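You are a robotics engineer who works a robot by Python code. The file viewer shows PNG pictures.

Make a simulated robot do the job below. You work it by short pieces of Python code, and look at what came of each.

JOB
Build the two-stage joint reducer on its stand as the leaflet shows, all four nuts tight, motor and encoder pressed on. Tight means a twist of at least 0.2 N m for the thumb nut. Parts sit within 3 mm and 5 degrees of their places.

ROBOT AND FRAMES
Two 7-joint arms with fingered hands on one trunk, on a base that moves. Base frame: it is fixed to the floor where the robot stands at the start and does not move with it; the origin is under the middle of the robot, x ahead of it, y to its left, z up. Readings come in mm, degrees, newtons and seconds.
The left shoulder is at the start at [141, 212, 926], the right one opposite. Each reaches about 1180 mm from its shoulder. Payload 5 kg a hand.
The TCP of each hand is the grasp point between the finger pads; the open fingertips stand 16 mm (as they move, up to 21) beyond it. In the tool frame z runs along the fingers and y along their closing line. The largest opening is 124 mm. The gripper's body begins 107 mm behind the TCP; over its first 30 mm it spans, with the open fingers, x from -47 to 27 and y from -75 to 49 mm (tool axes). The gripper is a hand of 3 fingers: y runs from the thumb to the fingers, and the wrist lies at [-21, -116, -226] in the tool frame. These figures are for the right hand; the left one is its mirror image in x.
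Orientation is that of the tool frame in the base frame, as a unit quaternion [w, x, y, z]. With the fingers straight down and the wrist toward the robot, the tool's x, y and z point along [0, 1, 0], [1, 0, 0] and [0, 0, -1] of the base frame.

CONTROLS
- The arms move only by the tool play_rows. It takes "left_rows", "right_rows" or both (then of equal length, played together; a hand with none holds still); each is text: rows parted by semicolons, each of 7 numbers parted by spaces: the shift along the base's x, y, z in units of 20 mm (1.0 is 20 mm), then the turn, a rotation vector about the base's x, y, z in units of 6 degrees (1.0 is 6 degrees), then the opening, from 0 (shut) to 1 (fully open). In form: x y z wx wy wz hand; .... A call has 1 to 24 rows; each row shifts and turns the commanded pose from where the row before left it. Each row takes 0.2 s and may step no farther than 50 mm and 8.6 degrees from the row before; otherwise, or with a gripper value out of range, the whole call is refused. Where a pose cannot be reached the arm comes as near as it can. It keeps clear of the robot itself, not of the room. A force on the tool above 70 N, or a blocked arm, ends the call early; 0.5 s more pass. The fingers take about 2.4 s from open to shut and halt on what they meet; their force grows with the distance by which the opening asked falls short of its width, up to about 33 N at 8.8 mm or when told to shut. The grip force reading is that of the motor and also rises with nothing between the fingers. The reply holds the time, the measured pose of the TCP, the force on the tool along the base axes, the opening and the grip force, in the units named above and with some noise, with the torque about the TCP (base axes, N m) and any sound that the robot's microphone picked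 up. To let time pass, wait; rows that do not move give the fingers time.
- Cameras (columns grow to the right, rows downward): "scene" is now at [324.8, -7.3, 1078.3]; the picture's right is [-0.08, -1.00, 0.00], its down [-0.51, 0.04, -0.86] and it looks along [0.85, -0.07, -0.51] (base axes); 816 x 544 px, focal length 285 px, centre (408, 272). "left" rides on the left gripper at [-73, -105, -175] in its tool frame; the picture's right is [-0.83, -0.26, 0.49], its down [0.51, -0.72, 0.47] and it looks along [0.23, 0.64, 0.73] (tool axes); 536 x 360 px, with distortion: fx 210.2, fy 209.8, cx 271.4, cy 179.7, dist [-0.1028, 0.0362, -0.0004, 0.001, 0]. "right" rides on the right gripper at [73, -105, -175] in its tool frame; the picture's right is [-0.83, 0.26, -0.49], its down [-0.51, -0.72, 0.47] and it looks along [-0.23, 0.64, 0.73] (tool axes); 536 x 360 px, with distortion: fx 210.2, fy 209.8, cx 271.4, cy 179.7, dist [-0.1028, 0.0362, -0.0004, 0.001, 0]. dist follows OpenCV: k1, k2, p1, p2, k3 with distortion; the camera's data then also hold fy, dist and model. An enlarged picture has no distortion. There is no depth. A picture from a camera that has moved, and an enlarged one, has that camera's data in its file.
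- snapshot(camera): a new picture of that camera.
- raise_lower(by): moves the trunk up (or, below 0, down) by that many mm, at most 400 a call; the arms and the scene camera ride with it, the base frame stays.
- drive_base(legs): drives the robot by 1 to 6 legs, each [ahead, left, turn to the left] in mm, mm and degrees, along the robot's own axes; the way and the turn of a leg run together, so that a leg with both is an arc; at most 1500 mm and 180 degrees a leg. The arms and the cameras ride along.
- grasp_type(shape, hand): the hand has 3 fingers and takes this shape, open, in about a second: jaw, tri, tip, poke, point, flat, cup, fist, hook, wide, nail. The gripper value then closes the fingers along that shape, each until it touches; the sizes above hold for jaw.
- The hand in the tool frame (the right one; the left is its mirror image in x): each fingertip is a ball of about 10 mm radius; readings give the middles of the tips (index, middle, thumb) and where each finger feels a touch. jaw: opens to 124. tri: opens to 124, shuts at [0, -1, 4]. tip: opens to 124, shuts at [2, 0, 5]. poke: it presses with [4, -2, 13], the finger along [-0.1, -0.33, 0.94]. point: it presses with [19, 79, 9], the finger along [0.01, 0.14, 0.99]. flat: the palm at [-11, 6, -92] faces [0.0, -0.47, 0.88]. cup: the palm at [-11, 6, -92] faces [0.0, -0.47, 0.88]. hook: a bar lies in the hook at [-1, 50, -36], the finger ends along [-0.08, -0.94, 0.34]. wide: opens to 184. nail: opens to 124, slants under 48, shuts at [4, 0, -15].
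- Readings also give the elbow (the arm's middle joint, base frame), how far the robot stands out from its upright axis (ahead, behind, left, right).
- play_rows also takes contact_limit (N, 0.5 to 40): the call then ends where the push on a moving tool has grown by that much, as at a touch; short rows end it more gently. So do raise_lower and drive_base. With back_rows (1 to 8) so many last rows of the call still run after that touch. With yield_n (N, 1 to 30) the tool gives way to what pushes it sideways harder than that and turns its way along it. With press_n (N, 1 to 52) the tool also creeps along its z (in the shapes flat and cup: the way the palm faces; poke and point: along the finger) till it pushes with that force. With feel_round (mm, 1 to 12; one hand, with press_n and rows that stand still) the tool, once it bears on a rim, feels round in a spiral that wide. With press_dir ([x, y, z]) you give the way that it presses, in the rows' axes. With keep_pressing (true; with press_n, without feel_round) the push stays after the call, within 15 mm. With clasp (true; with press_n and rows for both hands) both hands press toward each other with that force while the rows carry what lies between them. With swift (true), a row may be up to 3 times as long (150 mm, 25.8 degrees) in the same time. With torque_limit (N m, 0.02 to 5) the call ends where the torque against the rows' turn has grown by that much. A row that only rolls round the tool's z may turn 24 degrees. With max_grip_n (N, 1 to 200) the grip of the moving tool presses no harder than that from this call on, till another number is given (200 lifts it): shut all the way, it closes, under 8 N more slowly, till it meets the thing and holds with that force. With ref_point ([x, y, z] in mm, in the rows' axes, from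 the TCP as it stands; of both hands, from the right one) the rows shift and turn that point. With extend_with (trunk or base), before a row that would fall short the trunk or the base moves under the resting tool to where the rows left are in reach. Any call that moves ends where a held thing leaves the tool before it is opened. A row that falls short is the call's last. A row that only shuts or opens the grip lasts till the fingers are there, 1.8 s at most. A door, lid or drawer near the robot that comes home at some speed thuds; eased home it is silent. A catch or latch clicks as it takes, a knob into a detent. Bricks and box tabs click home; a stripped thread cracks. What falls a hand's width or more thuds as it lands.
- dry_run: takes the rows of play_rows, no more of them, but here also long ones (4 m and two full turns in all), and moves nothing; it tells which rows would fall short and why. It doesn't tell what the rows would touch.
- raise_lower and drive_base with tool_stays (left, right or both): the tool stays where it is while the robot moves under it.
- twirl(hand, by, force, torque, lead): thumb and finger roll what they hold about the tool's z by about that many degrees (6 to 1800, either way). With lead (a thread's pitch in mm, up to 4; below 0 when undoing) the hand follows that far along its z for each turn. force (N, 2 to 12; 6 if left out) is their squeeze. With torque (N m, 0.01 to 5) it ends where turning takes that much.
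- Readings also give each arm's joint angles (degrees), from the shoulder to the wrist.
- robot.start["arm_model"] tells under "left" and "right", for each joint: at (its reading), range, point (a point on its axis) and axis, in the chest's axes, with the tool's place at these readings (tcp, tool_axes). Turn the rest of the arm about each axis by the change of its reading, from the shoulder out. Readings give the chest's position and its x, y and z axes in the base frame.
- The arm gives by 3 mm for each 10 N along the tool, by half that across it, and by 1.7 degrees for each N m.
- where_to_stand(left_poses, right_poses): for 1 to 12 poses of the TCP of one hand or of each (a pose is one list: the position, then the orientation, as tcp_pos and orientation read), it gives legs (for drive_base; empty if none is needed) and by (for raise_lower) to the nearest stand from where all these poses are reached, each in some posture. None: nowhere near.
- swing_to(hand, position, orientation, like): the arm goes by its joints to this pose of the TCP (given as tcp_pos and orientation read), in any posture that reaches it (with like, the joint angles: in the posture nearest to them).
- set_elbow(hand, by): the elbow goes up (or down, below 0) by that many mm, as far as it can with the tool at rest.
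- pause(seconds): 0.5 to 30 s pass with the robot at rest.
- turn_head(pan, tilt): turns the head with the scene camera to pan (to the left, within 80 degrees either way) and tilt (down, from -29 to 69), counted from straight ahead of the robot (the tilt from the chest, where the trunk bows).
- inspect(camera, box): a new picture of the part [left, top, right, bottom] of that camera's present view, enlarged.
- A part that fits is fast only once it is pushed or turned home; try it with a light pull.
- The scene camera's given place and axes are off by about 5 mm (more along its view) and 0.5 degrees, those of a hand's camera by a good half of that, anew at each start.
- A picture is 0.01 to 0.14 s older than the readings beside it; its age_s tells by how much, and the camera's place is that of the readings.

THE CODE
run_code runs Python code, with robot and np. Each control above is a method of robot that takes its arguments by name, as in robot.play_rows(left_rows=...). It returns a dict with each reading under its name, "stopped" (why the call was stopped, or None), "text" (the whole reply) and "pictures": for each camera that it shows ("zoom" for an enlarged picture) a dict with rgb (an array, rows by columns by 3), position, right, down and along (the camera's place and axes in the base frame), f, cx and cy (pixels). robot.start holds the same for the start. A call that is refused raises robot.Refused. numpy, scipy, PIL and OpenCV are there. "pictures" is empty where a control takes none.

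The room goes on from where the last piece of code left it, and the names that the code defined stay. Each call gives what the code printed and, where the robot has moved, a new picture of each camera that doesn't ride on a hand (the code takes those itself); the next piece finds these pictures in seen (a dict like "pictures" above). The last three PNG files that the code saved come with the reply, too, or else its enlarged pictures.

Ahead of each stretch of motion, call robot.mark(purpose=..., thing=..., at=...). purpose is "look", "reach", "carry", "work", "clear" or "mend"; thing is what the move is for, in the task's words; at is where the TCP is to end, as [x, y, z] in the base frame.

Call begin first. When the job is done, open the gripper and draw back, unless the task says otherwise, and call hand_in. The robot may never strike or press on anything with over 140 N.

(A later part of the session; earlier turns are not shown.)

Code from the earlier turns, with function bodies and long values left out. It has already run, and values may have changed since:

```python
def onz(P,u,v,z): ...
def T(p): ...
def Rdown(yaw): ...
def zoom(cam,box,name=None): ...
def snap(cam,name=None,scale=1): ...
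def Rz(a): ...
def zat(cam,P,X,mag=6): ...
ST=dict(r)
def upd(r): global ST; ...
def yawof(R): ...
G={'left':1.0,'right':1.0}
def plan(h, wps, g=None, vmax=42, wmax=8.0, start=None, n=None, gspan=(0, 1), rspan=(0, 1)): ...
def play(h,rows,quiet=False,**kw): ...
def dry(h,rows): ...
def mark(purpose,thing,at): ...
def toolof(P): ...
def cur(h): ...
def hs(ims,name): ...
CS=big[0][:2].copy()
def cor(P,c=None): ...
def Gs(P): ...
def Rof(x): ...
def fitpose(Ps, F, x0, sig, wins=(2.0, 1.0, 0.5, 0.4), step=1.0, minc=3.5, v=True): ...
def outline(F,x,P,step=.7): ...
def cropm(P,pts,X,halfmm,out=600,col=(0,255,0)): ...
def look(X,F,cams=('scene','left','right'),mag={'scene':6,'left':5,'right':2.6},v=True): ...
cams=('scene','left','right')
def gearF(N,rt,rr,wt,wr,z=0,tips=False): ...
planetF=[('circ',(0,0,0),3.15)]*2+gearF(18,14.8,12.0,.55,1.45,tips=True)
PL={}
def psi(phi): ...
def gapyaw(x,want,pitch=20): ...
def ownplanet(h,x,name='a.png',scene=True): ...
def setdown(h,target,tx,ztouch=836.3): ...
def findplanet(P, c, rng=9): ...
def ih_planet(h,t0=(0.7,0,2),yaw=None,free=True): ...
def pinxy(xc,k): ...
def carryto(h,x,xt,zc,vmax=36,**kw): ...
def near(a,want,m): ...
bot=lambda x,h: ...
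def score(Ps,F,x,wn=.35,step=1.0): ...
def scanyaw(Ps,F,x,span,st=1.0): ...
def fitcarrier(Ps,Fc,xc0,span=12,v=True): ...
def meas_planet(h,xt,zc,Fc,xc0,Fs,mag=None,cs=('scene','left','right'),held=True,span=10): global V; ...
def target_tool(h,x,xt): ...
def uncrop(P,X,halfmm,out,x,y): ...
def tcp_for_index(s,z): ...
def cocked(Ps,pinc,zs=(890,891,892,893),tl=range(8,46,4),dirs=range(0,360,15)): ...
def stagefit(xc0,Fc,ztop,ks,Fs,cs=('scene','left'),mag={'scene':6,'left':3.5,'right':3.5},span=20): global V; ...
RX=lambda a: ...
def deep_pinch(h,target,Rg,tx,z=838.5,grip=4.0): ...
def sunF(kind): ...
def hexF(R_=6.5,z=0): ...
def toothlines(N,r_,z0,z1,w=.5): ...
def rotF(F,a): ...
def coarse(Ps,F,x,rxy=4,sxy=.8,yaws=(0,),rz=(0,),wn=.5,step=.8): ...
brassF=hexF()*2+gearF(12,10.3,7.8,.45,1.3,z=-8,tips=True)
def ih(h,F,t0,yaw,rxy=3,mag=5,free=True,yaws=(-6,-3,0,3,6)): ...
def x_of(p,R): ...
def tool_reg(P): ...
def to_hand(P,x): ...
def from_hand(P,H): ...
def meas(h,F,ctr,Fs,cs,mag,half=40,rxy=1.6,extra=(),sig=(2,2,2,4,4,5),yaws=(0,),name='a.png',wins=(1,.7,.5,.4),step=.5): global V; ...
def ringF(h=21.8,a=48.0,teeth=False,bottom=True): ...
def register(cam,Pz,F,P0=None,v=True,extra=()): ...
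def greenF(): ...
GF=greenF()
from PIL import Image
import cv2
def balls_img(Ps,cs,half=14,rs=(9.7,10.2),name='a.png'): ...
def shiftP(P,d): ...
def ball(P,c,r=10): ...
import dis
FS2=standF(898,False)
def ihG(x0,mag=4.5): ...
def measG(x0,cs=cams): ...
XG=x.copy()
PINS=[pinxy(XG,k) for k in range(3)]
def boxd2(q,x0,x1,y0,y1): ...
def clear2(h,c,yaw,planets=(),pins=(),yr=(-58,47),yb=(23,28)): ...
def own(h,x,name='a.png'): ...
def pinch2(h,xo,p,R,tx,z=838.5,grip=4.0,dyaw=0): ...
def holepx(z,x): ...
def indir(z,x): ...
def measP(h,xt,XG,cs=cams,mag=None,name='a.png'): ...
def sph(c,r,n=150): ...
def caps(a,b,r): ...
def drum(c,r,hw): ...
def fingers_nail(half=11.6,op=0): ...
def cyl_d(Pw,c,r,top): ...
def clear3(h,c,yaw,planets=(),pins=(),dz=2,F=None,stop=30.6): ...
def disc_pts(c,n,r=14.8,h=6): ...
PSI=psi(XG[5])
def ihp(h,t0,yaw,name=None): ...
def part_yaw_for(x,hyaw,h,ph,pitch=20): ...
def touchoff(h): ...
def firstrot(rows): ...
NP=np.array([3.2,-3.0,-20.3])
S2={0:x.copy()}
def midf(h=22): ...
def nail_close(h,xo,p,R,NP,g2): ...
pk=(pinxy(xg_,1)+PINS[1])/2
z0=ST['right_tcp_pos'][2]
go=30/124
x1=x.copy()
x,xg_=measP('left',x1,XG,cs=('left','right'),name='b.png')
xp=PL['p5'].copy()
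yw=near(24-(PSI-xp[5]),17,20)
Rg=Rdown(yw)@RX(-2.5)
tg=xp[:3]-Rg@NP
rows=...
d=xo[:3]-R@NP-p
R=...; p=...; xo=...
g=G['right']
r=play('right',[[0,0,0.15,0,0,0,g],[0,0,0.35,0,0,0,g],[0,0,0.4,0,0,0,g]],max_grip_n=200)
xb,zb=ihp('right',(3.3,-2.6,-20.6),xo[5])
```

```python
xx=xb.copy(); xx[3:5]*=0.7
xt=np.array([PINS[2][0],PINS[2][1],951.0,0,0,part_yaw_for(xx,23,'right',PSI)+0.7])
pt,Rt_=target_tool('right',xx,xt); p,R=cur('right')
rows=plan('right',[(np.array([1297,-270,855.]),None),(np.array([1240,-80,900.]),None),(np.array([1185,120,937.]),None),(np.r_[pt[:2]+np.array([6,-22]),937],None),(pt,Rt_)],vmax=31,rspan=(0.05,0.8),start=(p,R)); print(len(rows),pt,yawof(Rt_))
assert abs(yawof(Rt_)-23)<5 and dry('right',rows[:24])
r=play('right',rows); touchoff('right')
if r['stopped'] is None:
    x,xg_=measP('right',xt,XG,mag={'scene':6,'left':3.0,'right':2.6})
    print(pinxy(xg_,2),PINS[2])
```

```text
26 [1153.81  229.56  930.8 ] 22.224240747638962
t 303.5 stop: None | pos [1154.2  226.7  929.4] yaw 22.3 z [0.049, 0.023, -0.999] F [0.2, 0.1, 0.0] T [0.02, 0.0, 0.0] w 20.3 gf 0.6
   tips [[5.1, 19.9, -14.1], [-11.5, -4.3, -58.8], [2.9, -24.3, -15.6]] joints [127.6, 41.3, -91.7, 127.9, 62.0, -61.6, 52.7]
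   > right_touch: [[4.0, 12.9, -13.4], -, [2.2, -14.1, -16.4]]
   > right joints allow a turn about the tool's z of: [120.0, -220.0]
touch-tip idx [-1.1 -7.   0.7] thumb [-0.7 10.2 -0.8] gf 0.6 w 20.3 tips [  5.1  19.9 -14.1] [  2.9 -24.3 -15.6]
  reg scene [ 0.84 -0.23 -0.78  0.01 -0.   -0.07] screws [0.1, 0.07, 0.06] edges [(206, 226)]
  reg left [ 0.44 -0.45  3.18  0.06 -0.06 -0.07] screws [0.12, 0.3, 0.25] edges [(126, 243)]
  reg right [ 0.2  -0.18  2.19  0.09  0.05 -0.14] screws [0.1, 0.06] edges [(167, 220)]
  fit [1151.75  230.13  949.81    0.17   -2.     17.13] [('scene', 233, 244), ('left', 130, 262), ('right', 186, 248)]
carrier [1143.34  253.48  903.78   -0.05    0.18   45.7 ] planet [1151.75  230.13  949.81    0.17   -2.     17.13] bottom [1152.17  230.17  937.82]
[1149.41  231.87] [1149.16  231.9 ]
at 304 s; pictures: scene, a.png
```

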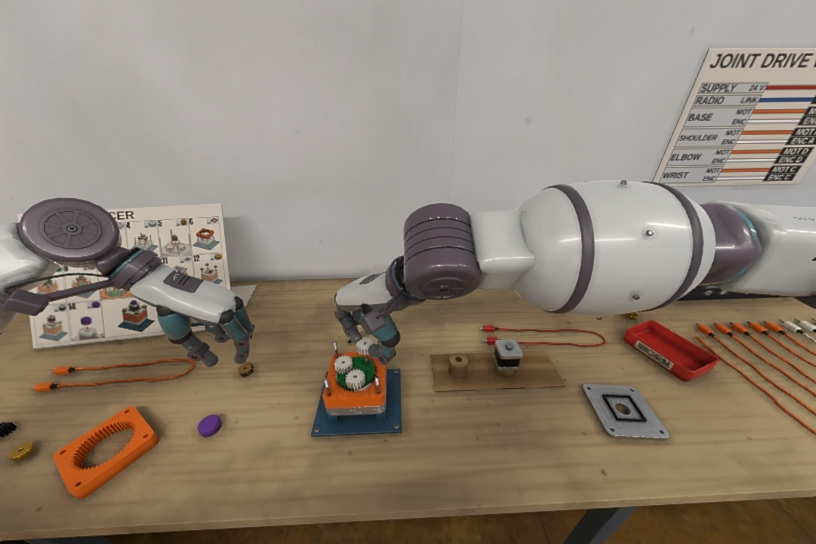

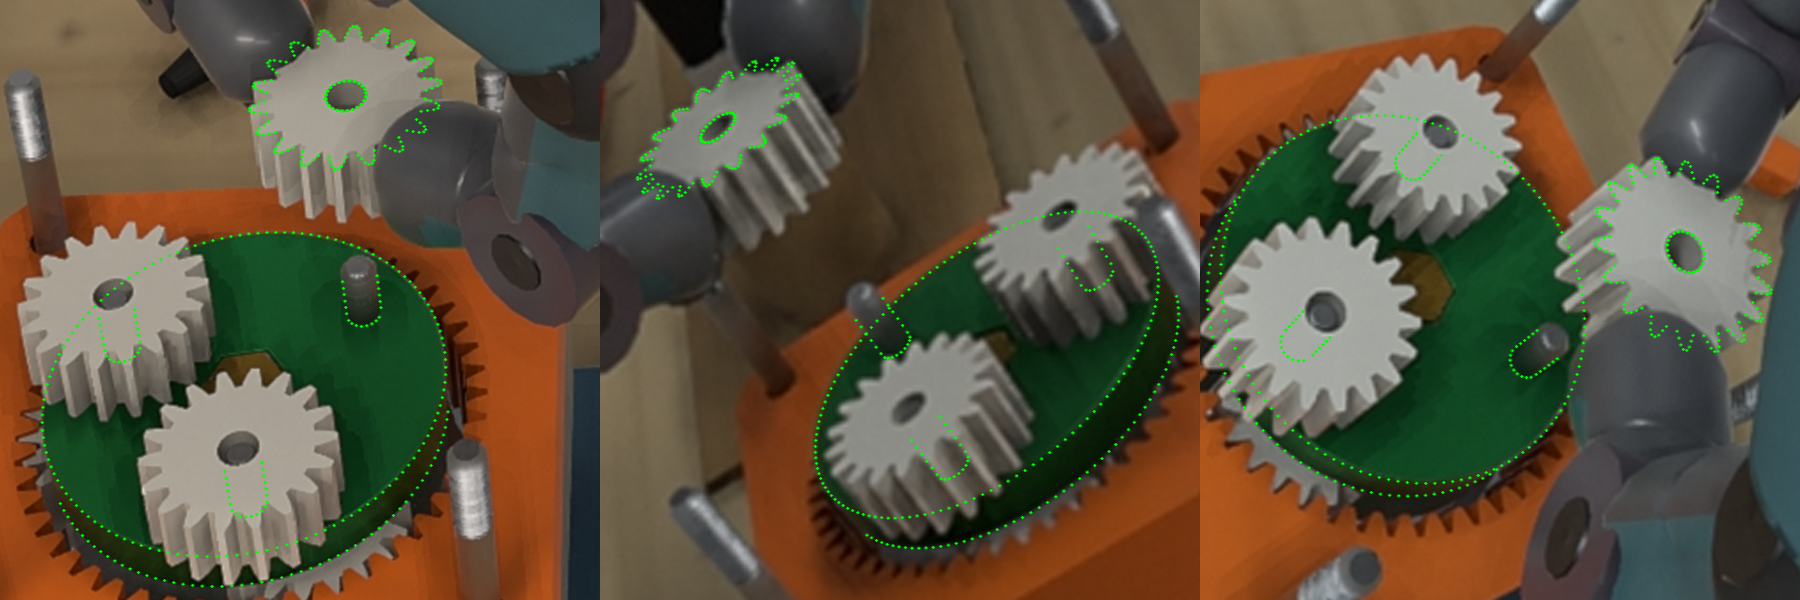

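```python
pk=(pinxy(xg_,2)+PINS[2])/2
xt=np.array([pk[0],pk[1],928.6,0,-0.3,16.0])
pt,Rt_=None,None
p,R=cur('right'); D=Rof(xt)@Rof(x).T; pn=xt[:3]+D@(p-x[:3])
dl=pn-p; w=np.degrees(cv2.Rodrigues(D)[0].ravel())/6; g=G['right']
rows=[[dl[0]/40,dl[1]/40,-1.5/20,*(w/2),g]]*2+[[0,0,(dl[2]+3)/20/4,0,0,0,g]]*4
r=play('right',rows,contact_limit=2.5); touchoff('right')
x,xg_=measP('right',xt,XG); print(pinxy(xg_,2),pk)
```

```text
t 305.2 stop: None | pos [1150.3  229.6  908.6] yaw 21.0 z [0.025, 0.022, -0.999] F [0.1, -0.1, -0.8] T [0.0, -0.03, 0.04] w 20.4 gf 0.1
   tips [[5.1, 19.9, -14.1], [-11.4, -3.5, -58.4], [2.9, -24.3, -15.6]] joints [126.2, 40.7, -93.2, 127.7, 60.2, -61.6, 54.5]
   > right_touch: [[4.5, 12.5, -13.8], -, [2.4, -14.0, -15.0]]
   > right joints allow a turn about the tool's z of: [120.0, -220.0]
touch-tip idx [-0.6 -7.4  0.3] thumb [-0.5 10.3  0.6] gf 0.1 w 20.4 tips [  5.1  19.9 -14.1] [  2.9 -24.3 -15.6]
  reg scene [ 1.09 -0.42 -0.86  0.03  0.   -0.07] screws [0.07, 0.07, 0.03] edges [(198, 209)]
  reg left [ 1.09 -0.63  3.72  0.04 -0.06 -0.12] screws [0.08, 0.23, 0.25] edges [(126, 226)]
  reg right [ 0.59  0.79  2.7   0.02  0.06 -0.06] screws [0.1, 0.06] edges [(184, 197)]
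  fit [1149.18  232.91  928.36    0.22   -0.66   16.17] [('scene', 209, 226), ('left', 138, 255), ('right', 224, 243)]
carrier [1143.34  253.49  903.77   -0.05    0.18   45.2 ] planet [1149.18  232.91  928.36    0.22   -0.66   16.17] bottom [1149.32  232.96  916.36]
[1149.22  231.83] [1149.29  231.89]
at 305 s; pictures: scene, a.png
```

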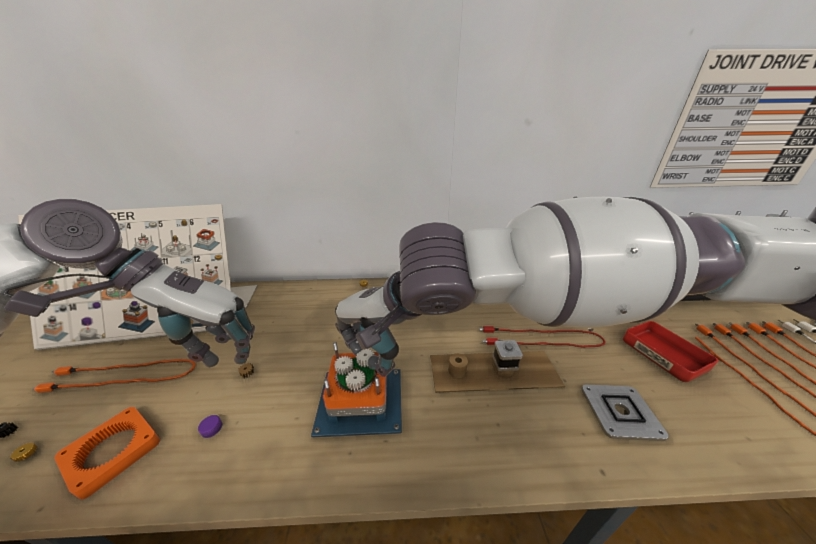

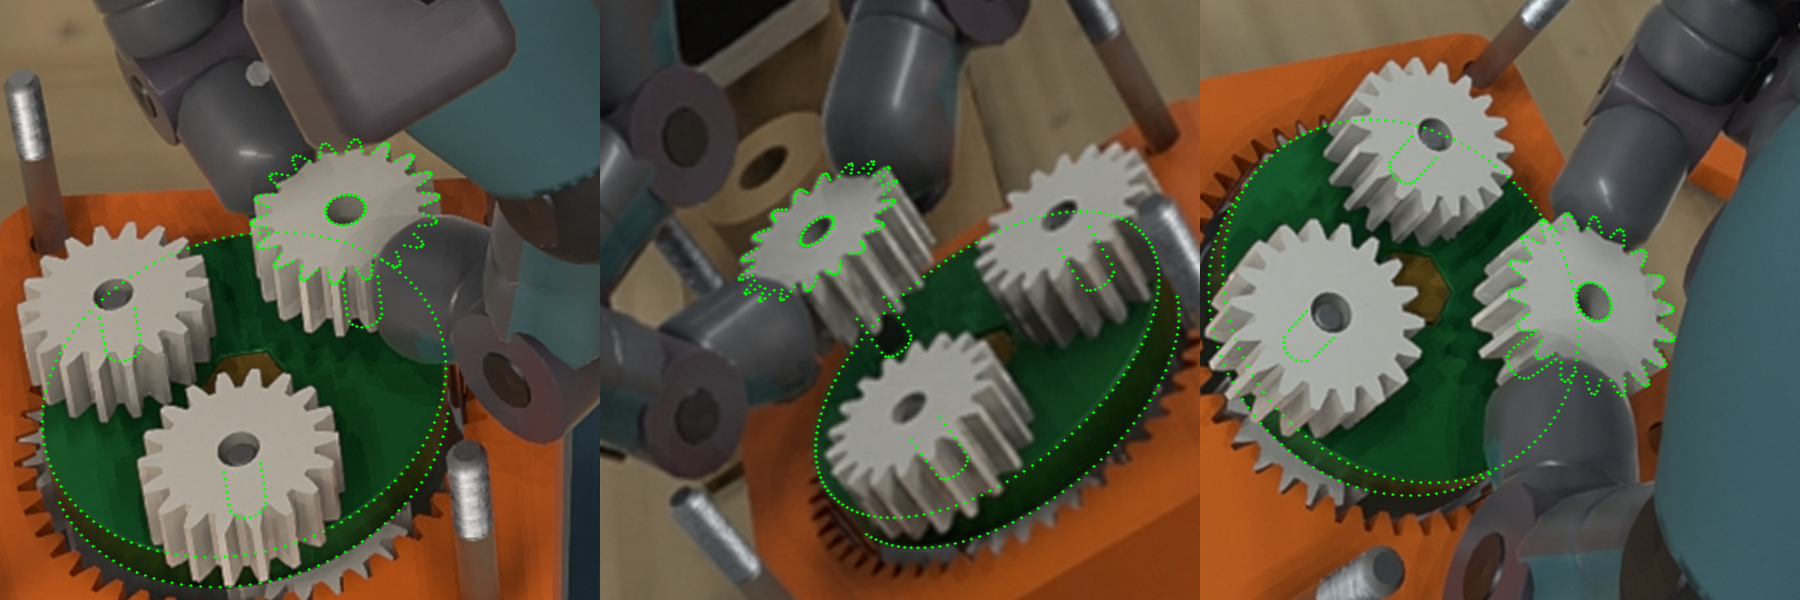

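```python
rows=[[0,-1.0/20,-0.3/20,0,0,-0.8/6,g],[0,0,-0.7/20,0,0,0,g]]+[[0,0,-2.0/20,0,0,0,g]]*4
z0=ST['right_tcp_pos'][2]
r=play('right',rows,contact_limit=2.5); touchoff('right')
x1=x.copy(); x1[:2]=pk; x1[2]-=9 if r['stopped'] is None else z0-ST['right_tcp_pos'][2]
x,xg_=measP('right',x1,XG); print(pinxy(xg_,2),pk)
```

```text
t 306.9 stop: None | pos [1150.2  228.2  900.6] yaw 20.6 z [0.026, 0.023, -0.999] F [0.2, -0.5, 0.5] T [-0.01, 0.0, -0.02] w 20.4 gf 0.8
   tips [[5.1, 19.9, -14.1], [-11.4, -3.5, -58.4], [2.9, -24.3, -15.6]] joints [125.4, 40.8, -93.4, 127.8, 59.0, -61.7, 55.2]
   > right_touch: [[5.6, 11.1, -14.1], -, [1.5, -14.0, -14.8]]
   > right joints allow a turn about the tool's z of: [120.0, -220.0]
touch-tip idx [ 0.5 -8.8  0. ] thumb [-1.4 10.3  0.8] gf 0.8 w 20.4 tips [  5.1  19.9 -14.1] [  2.9 -24.3 -15.6]
  reg scene [ 0.81 -0.21 -0.85  0.02 -0.02 -0.06] screws [0.08, 0.1, 0.08] edges [(192, 208)]
  reg left [ 0.77 -0.34  3.23  0.06 -0.05 -0.12] screws [0.1, 0.2, 0.19] edges [(124, 230)]
  reg right [ 0.93 -0.1   1.41  0.05  0.11 -0.05] screws [0.15, 0.04] edges [(168, 188)]
  fit [1148.37  232.03  920.06    0.05   -0.74   15.59] [('scene', 192, 211), ('left', 149, 253), ('right', 231, 242)]
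carrier [1143.1   253.37  903.78   -0.05    0.18   42.66] planet [1148.37  232.03  920.06    0.05   -0.74   15.59] bottom [1148.52  232.04  908.06]
[1148.02  231.47] [1149.29  231.89]
at 307 s; pictures: scene, a.png
```

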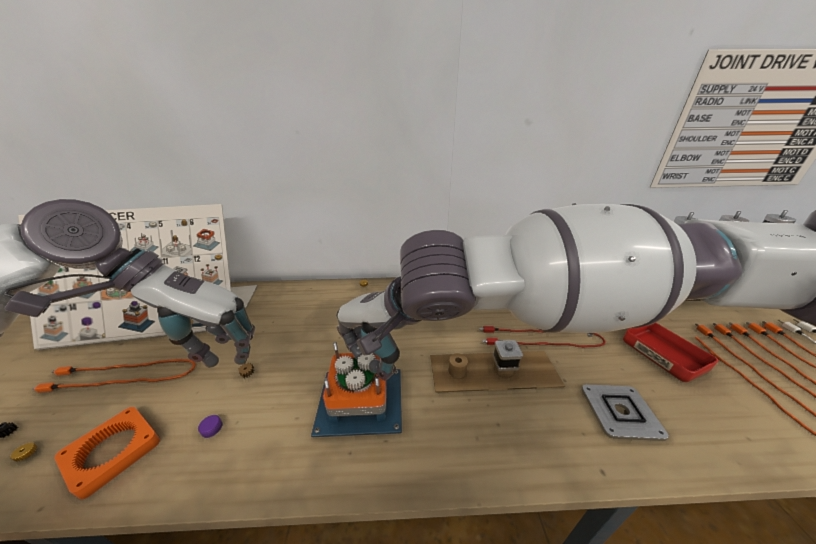

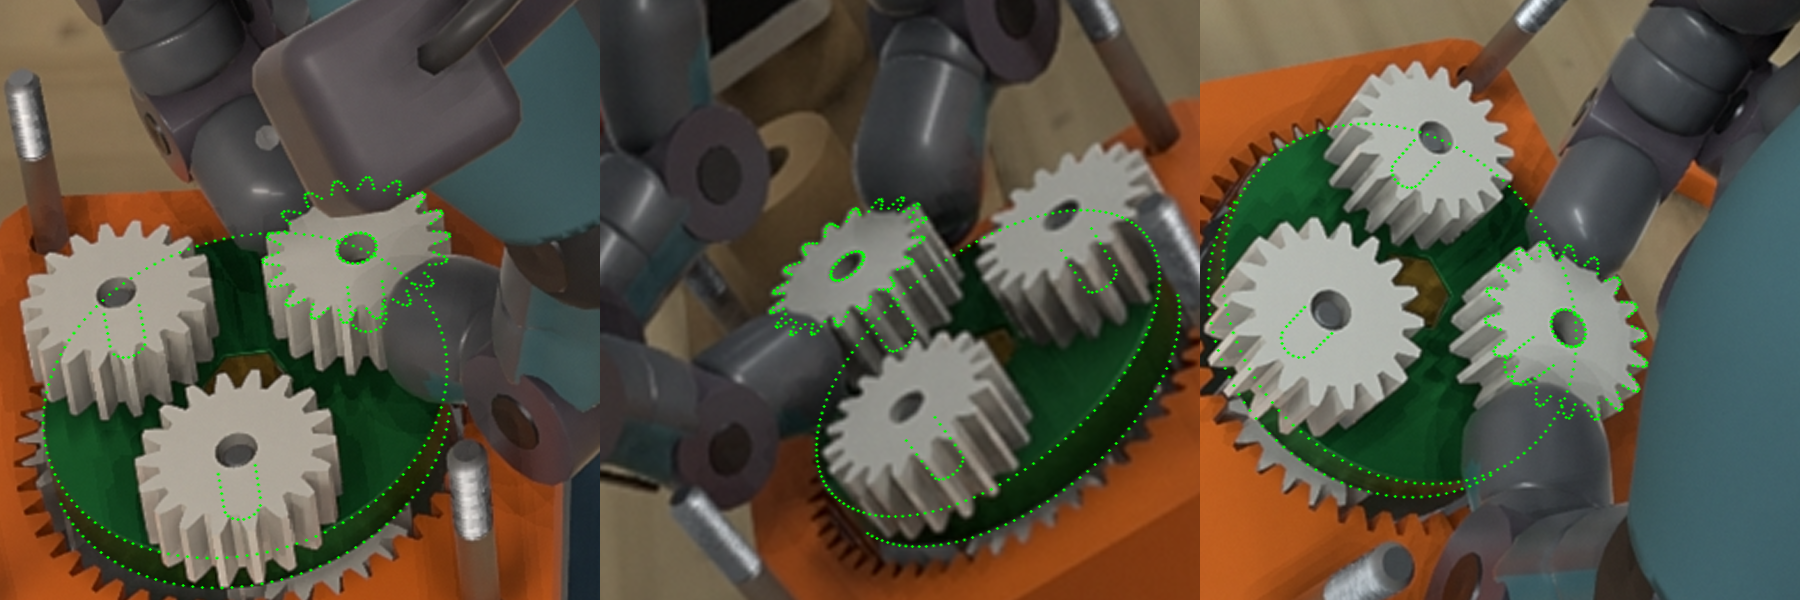

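```python
mark('clear','planet gear',[1135,60,935])
go=29/124
r=play('right',[[0,0,0,0,0,0,go]]*2+[[0,0,0.4,0,0,0,go],[0,0,0.8,0,0,0,go],[0,0,0.9,0,0,0,go]],quiet=True)
p,R=cur('right')
rows=plan('right',[(np.array([1146,170,950.]),None),(np.array([1135,55,938.]),Rdown(68))],vmax=36,rspan=(0.1,1),start=(p,R))
assert dry('right',rows)
r=play('right',rows)
def stage2(cs=cams,mag=None,name='a.png',z=916.2):
    mag=mag or {'scene':6,'left':3.5,'right':4}
    L=look(np.r_[CS[:2],912.],FS2,cams=cs,mag=mag,v=True); Ps=[L[c] for c in cs]
    out=[]
    for k in range(3):
        x0=S2.get(k,np.r_[PINS[k],z,0,0,PSI]).copy(); x0[2]=z; x0[3:5]=0
        x0=coarse(Ps,planetF,x0,rxy=1.6,sxy=0.4,yaws=(-8,-6,-4,-2,0,2,4,6,8,10))
        x=fitpose(Ps,planetF,x0,(1,1,1,3,3,5),wins=(0.8,0.5,0.4),step=.5,v=False); out.append(x); S2[k]=x
    c=np.mean([x[:2] for x in out],0); print('centre',c,c-CS[:2])
    for k,x in enumerate(out):
        d=x[:2]-c; ph=np.degrees(np.arctan2(d[1],d[0]))%360
        print(k,'r %.2f phi %.2f psi %.2f want %.2f z %.2f tilt'%(np.linalg.norm(d),ph,x[5]%20,psi(ph),x[2]),x[3:5],'sun gap %.1f'%((ph-1.5*(x[5]-ph))%30))
    hs([cropm(P,np.vstack([outline(planetF,x,P,0.8) for x in out]),np.r_[CS[:2],z],48,600) for P in Ps],name)
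    return out,c,L
out,c2,L=stage2()
```

```text
t 311.5 stop: None | pos [1136.    52.5  937.1] yaw 67.7 z [0.006, -0.001, -1.0] F [-0.2, 0.2, 0.0] T [-0.01, -0.02, -0.01] w 29.4 gf 0.1
   tips [[4.1, 25.0, -14.8], [-12.2, -4.3, -56.8], [3.9, -26.3, -17.1]] joints [122.1, 55.6, -84.9, 110.3, 111.8, -63.1, -37.5]
   > right joints allow a turn about the tool's z of: [180.0, -150.0]
  reg scene [ 1.01 -0.18 -0.85  0.02  0.   -0.07] screws [0.09, 0.07, 0.03] edges [(262, 270)]
  reg left [ 0.74 -0.56  3.05  0.06 -0.06 -0.12] screws [0.11, 0.21, 0.18] edges [(148, 268)]
  reg right [-0.68  1.06  2.02  0.06  0.07 -0.02] screws [0.08, 0.14] edges [(170, 260)]
centre [1143.07  253.54] [-0.34  0.5 ]
0 r 22.43 phi 43.60 psi 13.74 want 18.12 z 916.27 tilt [-0.12 -0.23] sun gap 28.4
1 r 22.38 phi 163.84 psi 13.01 want 17.71 z 916.29 tilt [-0.12 -0.21] sun gap 0.1
2 r 22.32 phi 283.62 psi 16.40 want 18.08 z 916.30 tilt [-0.07 -0.32] sun gap 24.5
at 312 s; pictures: scene, a.png
```

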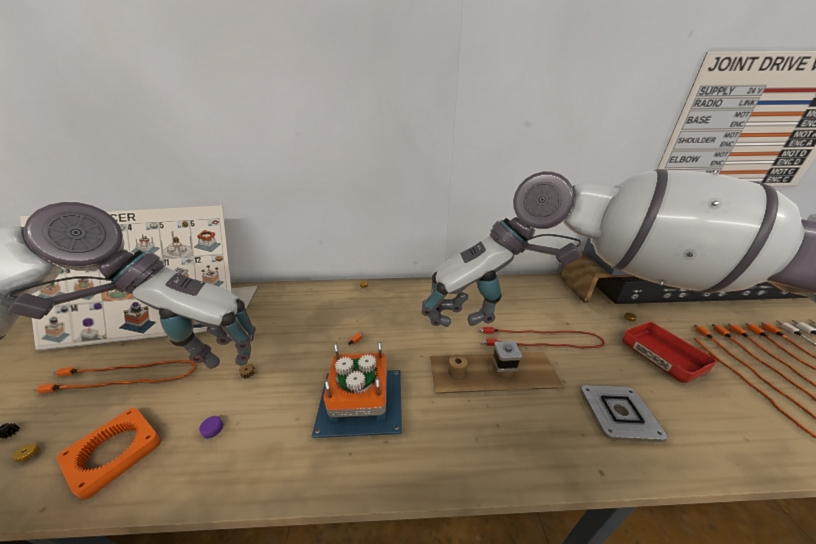

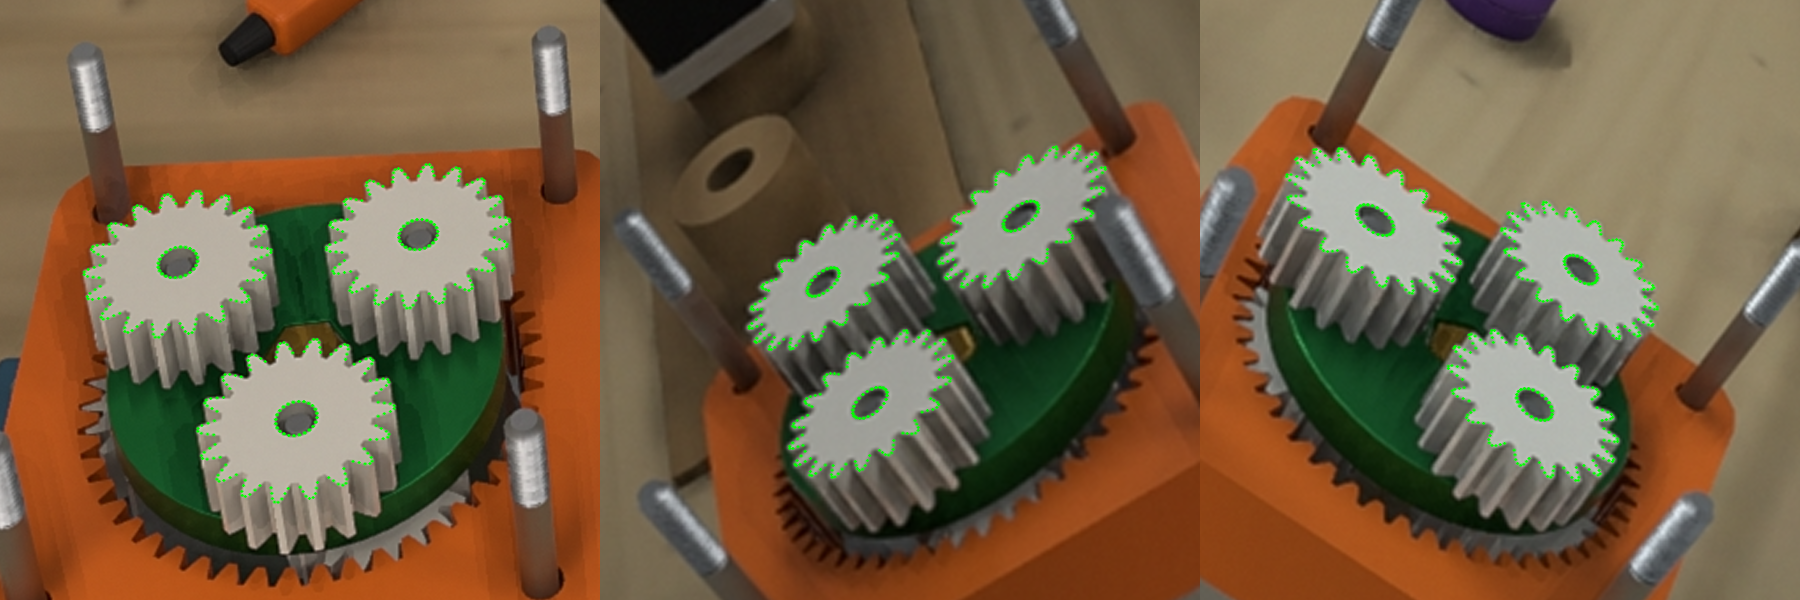

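```python
P0=snap('scene')
z=zoom('scene',[0,400,90,480]); Image.fromarray(z['rgb']).save('a.png')
z2=zoom('scene',[25,270,175,350]); Image.fromarray(z2['rgb']).save('b.png')
P1=snap('left'); Image.fromarray(P1['rgb']).resize((1072,720)).save('c.png')
print(onz(cor(P0),9,430,838), ST['head pan, tilt'])
import glob; print([f for f in glob.glob('*.png') if 'zoom' not in f])
```

```text
[1327.41  801.77  838.  ] [-4.5, 31.0]
['a.png', 'c.png', 'b.png']
at 312 s; pictures: a.png, b.png, c.png
```

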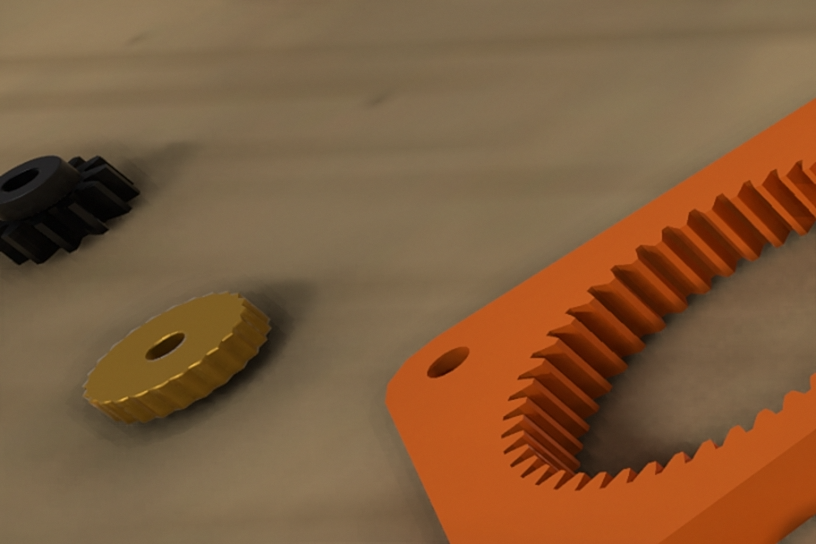

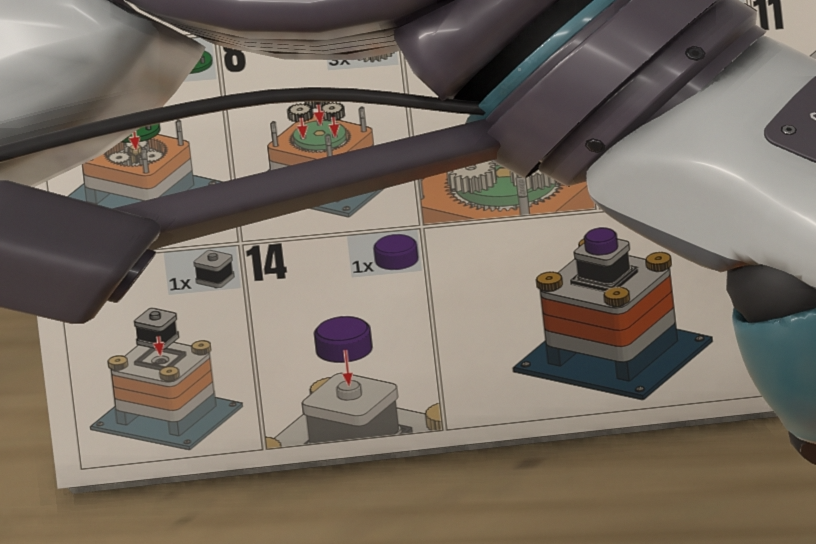

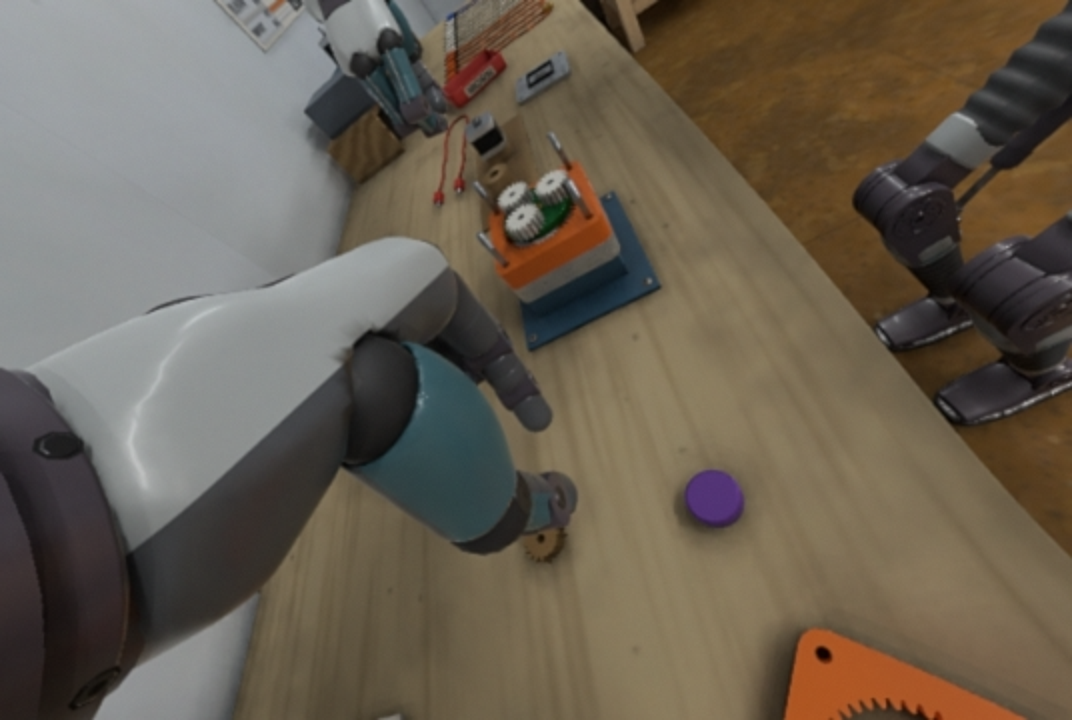

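```python
Image.fromarray(robot.start['pictures']['scene']['rgb']).resize((1224,816)).save('a.png')
print([ (i.argval) for i in dis.get_instructions(gearF) if i.opname.startswith('LOAD')])
print([(f[0],)+tuple(np.shape(a) if hasattr(a,'shape') else a for a in f[1:]) for f in brassF][:6], len(brassF))
print([(f[0],)+tuple(np.shape(a) if hasattr(a,'shape') else a for a in f[1:]) for f in planetF][:6], len(planetF))
print([(f[0],)+tuple(np.shape(a) if hasattr(a,'shape') else a for a in f[1:]) for f in GF], len(GF))
```

```text
['range', 'N', 'Rz', 360, 'k', 'N', (1, -1), 'append', 'line', ('R', 'rr'), ('s', 'wr'), 'z', ('R', 'rt'), ('s', 'wt'), 'z', 'tips', 'F', 'append', 'line', ('R', 'rt'), 0.1, 'wt', 'z', ('R', 'rt'), 0.1, ('wt', 'z'), 'F']
[('line', (3,), (3,)), ('line', (3,), (3,)), ('line', (3,), (3,)), ('line', (3,), (3,)), ('line', (3,), (3,)), ('line', (3,), (3,))] 48
[('circ', (0, 0, 0), 3.15), ('circ', (0, 0, 0), 3.15), ('line', (3,), (3,)), ('line', (3,), (3,)), ('line', (3,), (3,)), ('line', (3,), (3,))] 56
[('circ', (0, 0, 0), 31.85), ('circ', (0, 0, -7), 31.85, 'front'), ('cyl', (2,), 2.8, 0.5, 9), ('circ', (np.float64(22.45), np.float64(0.0), 0), 2.8, 'front'), ('cyl', (2,), 2.8, 0.5, 9), ('circ', (np.float64(-11.224999999999994), np.float64(19.44227031496065), 0), 2.8, 'front'), ('cyl', (2,), 2.8, 0.5, 9), ('circ', (np.float64(-11.22500000000001), np.float64(-19.44227031496064), 0), 2.8, 'front')] 8
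at 312 s; pictures: a.png
```

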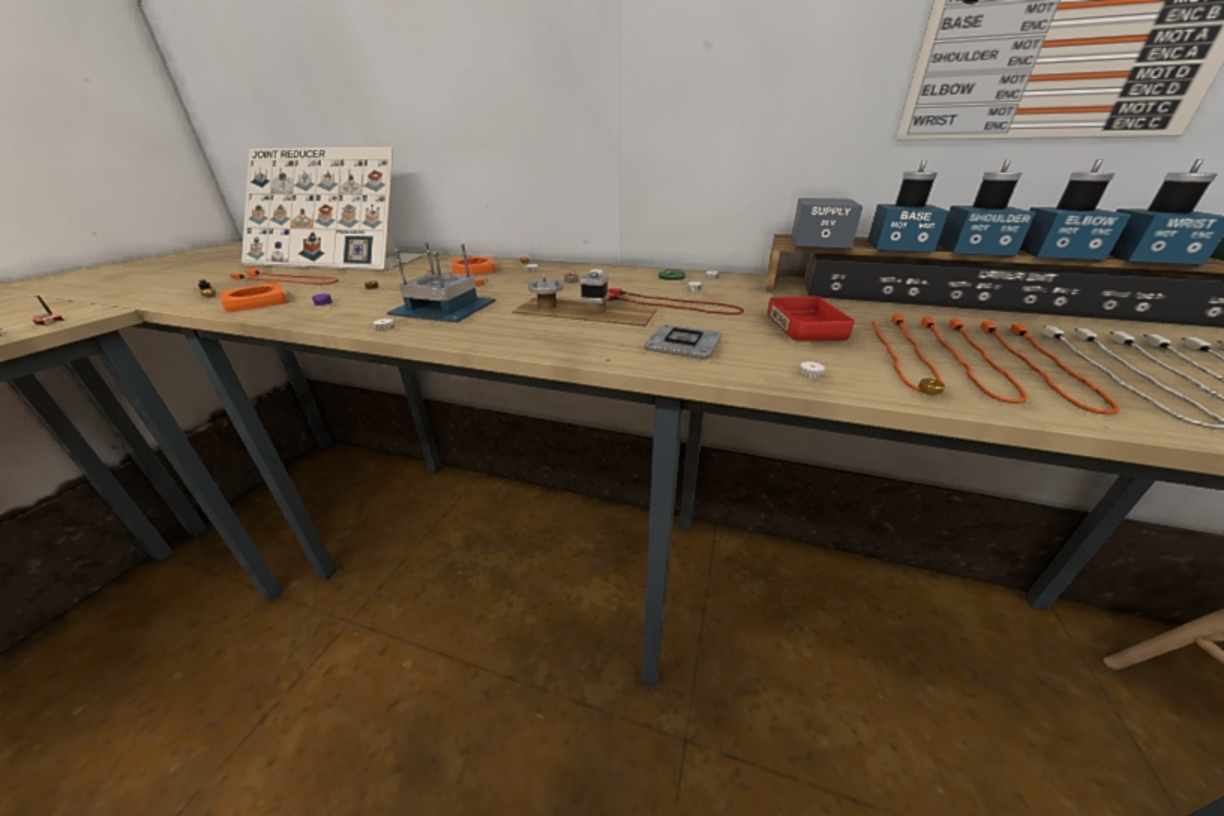

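```python
cs_=onz(cor(z),20,181,839.5); print(cs_,T(cs_))
NPS=np.array([-4.1,-3.7,-20.3])
Rg=Rdown(-100)@RX(-2.8); tg=np.r_[cs_[:2]+[-1,-1],835.2]-Rg@NPS
mark('reach','black sun gear',list(tg))
r=robot.grasp_type(shape='nail',hand='left'); upd(r); G['left']=1.0
p,R=cur('left')
rows=plan('left',[(np.array([1290,640,925.]),None),(tg+np.array([-3,-15,55.]),None),(tg+np.array([0,0,24.]),Rg)],g=27/124,vmax=40,gspan=(0,0.7),start=(p,R))
print(len(rows)); assert dry('left',rows)
r=play('left',rows)
P1=snap('left'); zl=zat('left',P1,np.r_[cs_[:2],836],6)
Image.fromarray(np.clip((cropm(zl,[],np.r_[cs_[:2],836],22,900)/255.)**0.6*255,0,255).astype(np.uint8)).save('a.png')
```

```text
[1338.11  813.49  839.5 ] [ 971.72 1228.03  839.5 ]
15
t 315.8 stop: None | pos [1341.   807.7  839.1] yaw -99.9 z [-0.006, -0.05, -0.999] F [0.2, 0.1, -0.4] T [0.01, 0.02, 0.01] w 27.6 gf 0.1
   tips [[-4.8, 22.7, -14.4], [12.9, -4.1, -56.8], [-3.2, -23.8, -16.5]] joints [86.3, 84.4, -58.1, 77.8, 127.8, -83.8, -91.9]
   > left joints allow a turn about the tool's z of: [100.0, -240.0]
at 316 s; pictures: scene, a.png
```

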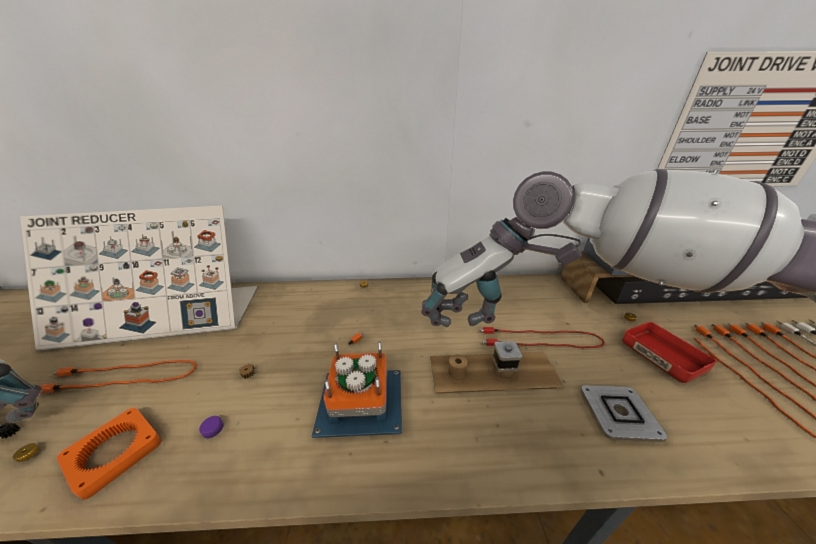

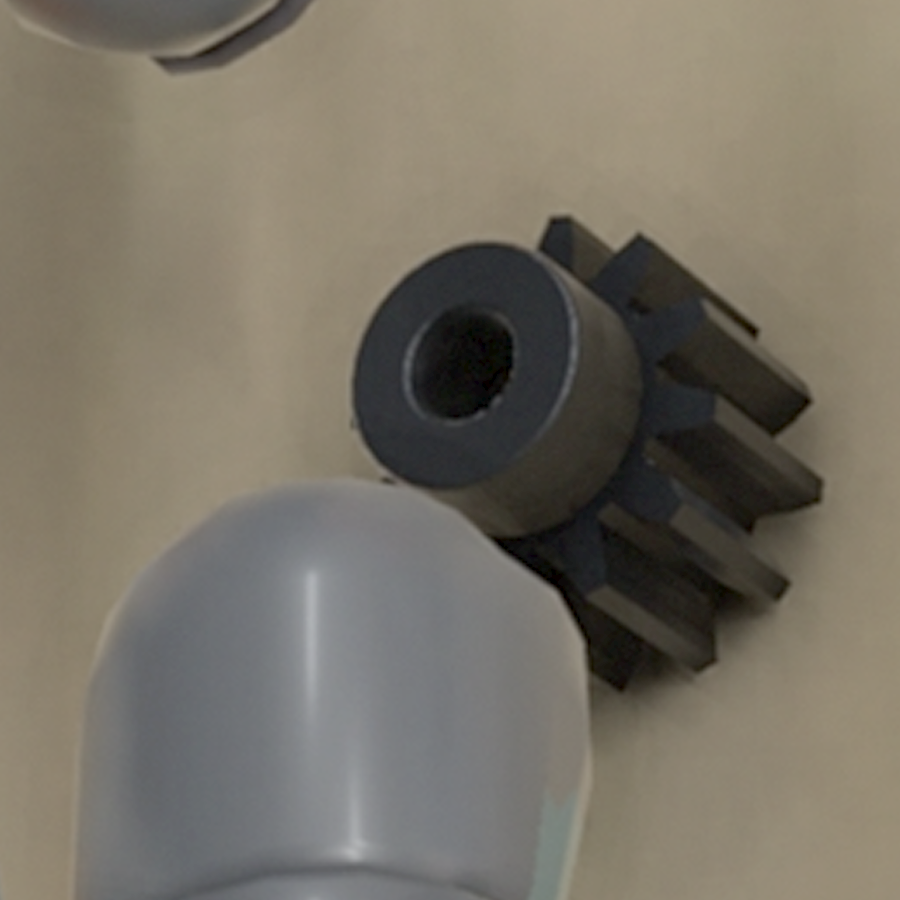

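```python
for f in brassF[:14]: print(f[0],np.round(f[1],2),np.round(f[2],2) if len(f)>2 else '')
print(brassF[-4:])
def bright(P,gam=0.55):
    Q={k:v for k,v in P.items() if k!='_g'}; Q['rgb']=np.clip((P['rgb']/255.)**gam*255,0,255).astype(np.uint8); return Q
X=np.r_[cs_[:2],836]
zb_=bright(zl)
tips=[(560,218),(636,236),(703,305),(714,405),(675,505),(593,594)]
pts=np.array([onz(*uncrop(zl,X,22,900,*t),835.2) for t in tips]); print(pts)
hub=onz(*uncrop(zl,X,22,900,466,366),842.2); print(hub)
for q in pts: d=q-hub; print(np.hypot(*d[:2]),np.degrees(np.arctan2(d[1],d[0]))%30)
```

```text
line [6.5 0.  0. ] [3.25 5.63 0.  ]
line [3.25 5.63 0.  ] [-3.25  5.63  0.  ]
line [-3.25  5.63  0.  ] [-6.5  0.   0. ]
line [-6.5  0.   0. ] [-3.25 -5.63  0.  ]
line [-3.25 -5.63  0.  ] [ 3.25 -5.63  0.  ]
line [ 3.25 -5.63  0.  ] [ 6.5 -0.   0. ]
line [6.5 0.  0. ] [3.25 5.63 0.  ]
line [3.25 5.63 0.  ] [-3.25  5.63  0.  ]
line [-3.25  5.63  0.  ] [-6.5  0.   0. ]
line [-6.5  0.   0. ] [-3.25 -5.63  0.  ]
line [-3.25 -5.63  0.  ] [ 3.25 -5.63  0.  ]
line [ 3.25 -5.63  0.  ] [ 6.5 -0.   0. ]
line [ 7.8  1.3 -8. ] [10.3   0.45 -8.  ]
line [ 7.8 -1.3 -8. ] [10.3  -0.45 -8.  ]
[('line', array([ 4.81, -9.23, -8.  ]), array([ 5.59, -8.78, -8.  ])), ('line', array([ 7.4 , -2.77, -8.  ]), array([ 9.15, -4.76, -8.  ])), ('line', array([ 6.1 , -5.03, -8.  ]), array([ 8.7 , -5.54, -8.  ])), ('line', array([ 8.78, -5.59, -8.  ]), array([ 9.23, -4.81, -8.  ]))]
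[[1327.81  805.91  835.2 ]
 [1324.89  809.55  835.2 ]
 [1323.72  815.11  835.2 ]
 [1325.69  819.96  835.2 ]
 [1329.72  823.05  835.2 ]
 [1335.28  824.23  835.2 ]]
[1333.7   814.49  842.2 ]
10.408235772248542 25.5300622797852
10.09863296260774 29.328041330530453
10.000356076807885 26.489148912343893
9.694094982984296 25.680350855646452
9.433394448647 24.948952915070066
9.86428604690488 20.774001652804003
at 316 s; pictures: none, as the robot has not moved
```

```python
def sun_model(hh=7.0,rh=6.0):
    F=[('circ',(0,0,hh),rh)]*2+[('circ',(0,0,hh),2.8)]
    F+=gearF(12,10.3,7.8,0.45,1.3,0,tips=True)
    for k in range(12):
        R_=Rz(30*k)
        for s in (1,-1): F.append(('line',R_@np.array([10.4,s*0.45,-0.5]),R_@np.array([10.4,s*0.45,-11.5])))
    F+=gearF(12,10.3,9.0,0.45,0.9,-12,tips=True)
    return F
SF=sun_model()
x0=np.array([1333.9,814.3,835.2,0,0,26.])
x1=coarse([zb_],SF,x0,rxy=1.2,sxy=0.3,yaws=(-4,-2,0,2,4))
xsun=fitpose([zb_],SF,x1,(1,1,0,0,0,4),wins=(0.7,0.4,0.3),step=0.4)
Image.fromarray(cropm(zb_,outline(SF,xsun,zb_,0.6),xsun[:3],18,900)).save('a.png')
tp,Rt=toolof(P1); print(Rt.T@(xsun[:3]-tp))
```

```text
fit [1333.92  814.09  835.2     0.      0.     23.65] [('left', 579, 701)]
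[-7.26 -5.46  3.1 ]
at 316 s; pictures: a.png
```

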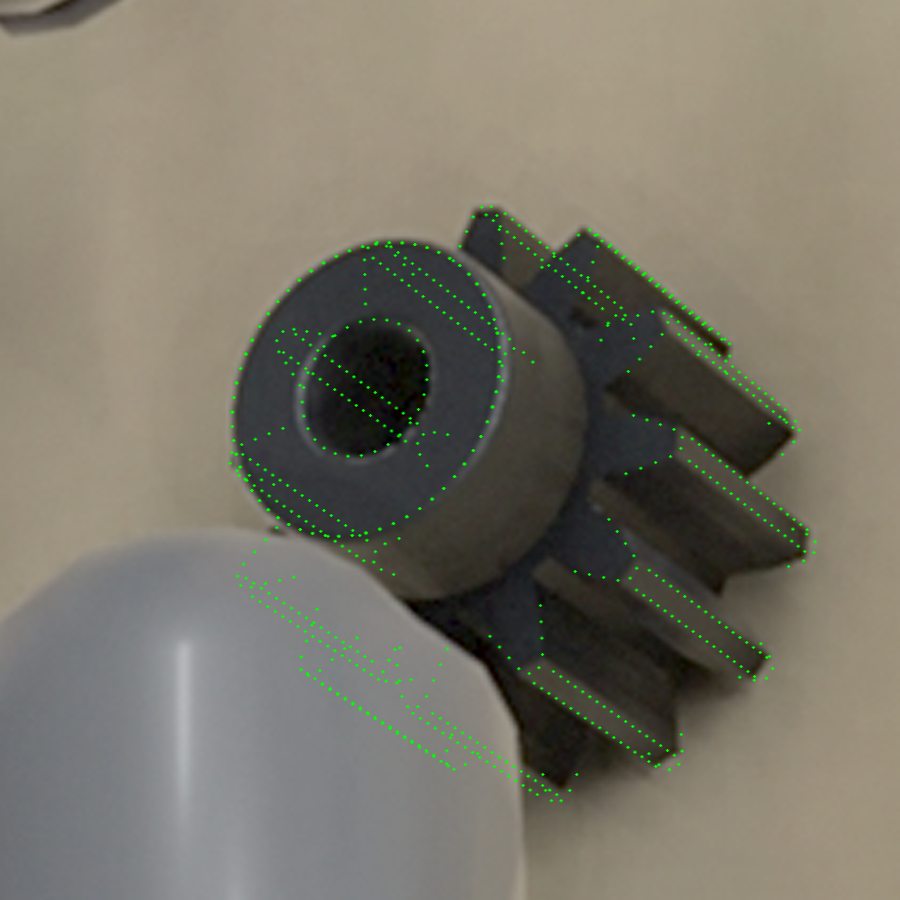

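```python
g=G['left']; d=xsun[:3]-Rt@NPS-tp; print(d); d[2]+=2.5
r=play('left',[[d[0]*a/20,d[1]*a/20,d[2]*b/20,0,0,0,g] for a,b in ((0.5,0.15),(0.5,0.35),(0,0.35),(0,0.15))])
def ownsun(x,free=False,t0=None,name='a.png'):
    P1=snap('left'); p,R=toolof(P1); x=x.copy()
    if t0 is not None: x[:3]=p+R@np.array(t0)
    z=bright(zat('left',P1,x[:3],6))
    x1=coarse([z],SF,x,rxy=2.4,sxy=0.4,yaws=(-4,-2,0,2,4))
    x1=fitpose([z],SF,x1,(1,1,1 if free else 0,3 if free else 0,3 if free else 0,4),wins=(0.7,0.4,0.3),step=0.4)
    print('in tool',R.T@(x1[:3]-p),'rel',(x1[5]-yawof(R))%30)
    Image.fromarray(cropm(z,outline(SF,x1,z,0.9),x1[:3],24,800)).save(name)
    return x1,p,R
xo,p,R=ownsun(xsun)
```

```text
[ -2.97   1.14 -23.47]
t 317.1 stop: None | pos [1339.3  808.   820.4] yaw -99.9 z [-0.006, -0.05, -0.999] F [0.5, -0.7, -0.1] T [0.01, 0.0, 0.01] w 27.6 gf 0.2
   tips [[-4.8, 22.7, -14.4], [12.9, -4.1, -56.8], [-3.2, -23.8, -16.5]] joints [84.6, 84.3, -58.6, 77.7, 128.3, -82.1, -93.4]
   > left joints allow a turn about the tool's z of: [100.0, -240.0]
  fit [1332.73  813.51  835.2     0.      0.     22.77] [('left', 576, 663)]
in tool [ -4.74  -4.07 -16.09] rel 2.8229396736774106
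at 317 s; pictures: scene, a.png
```

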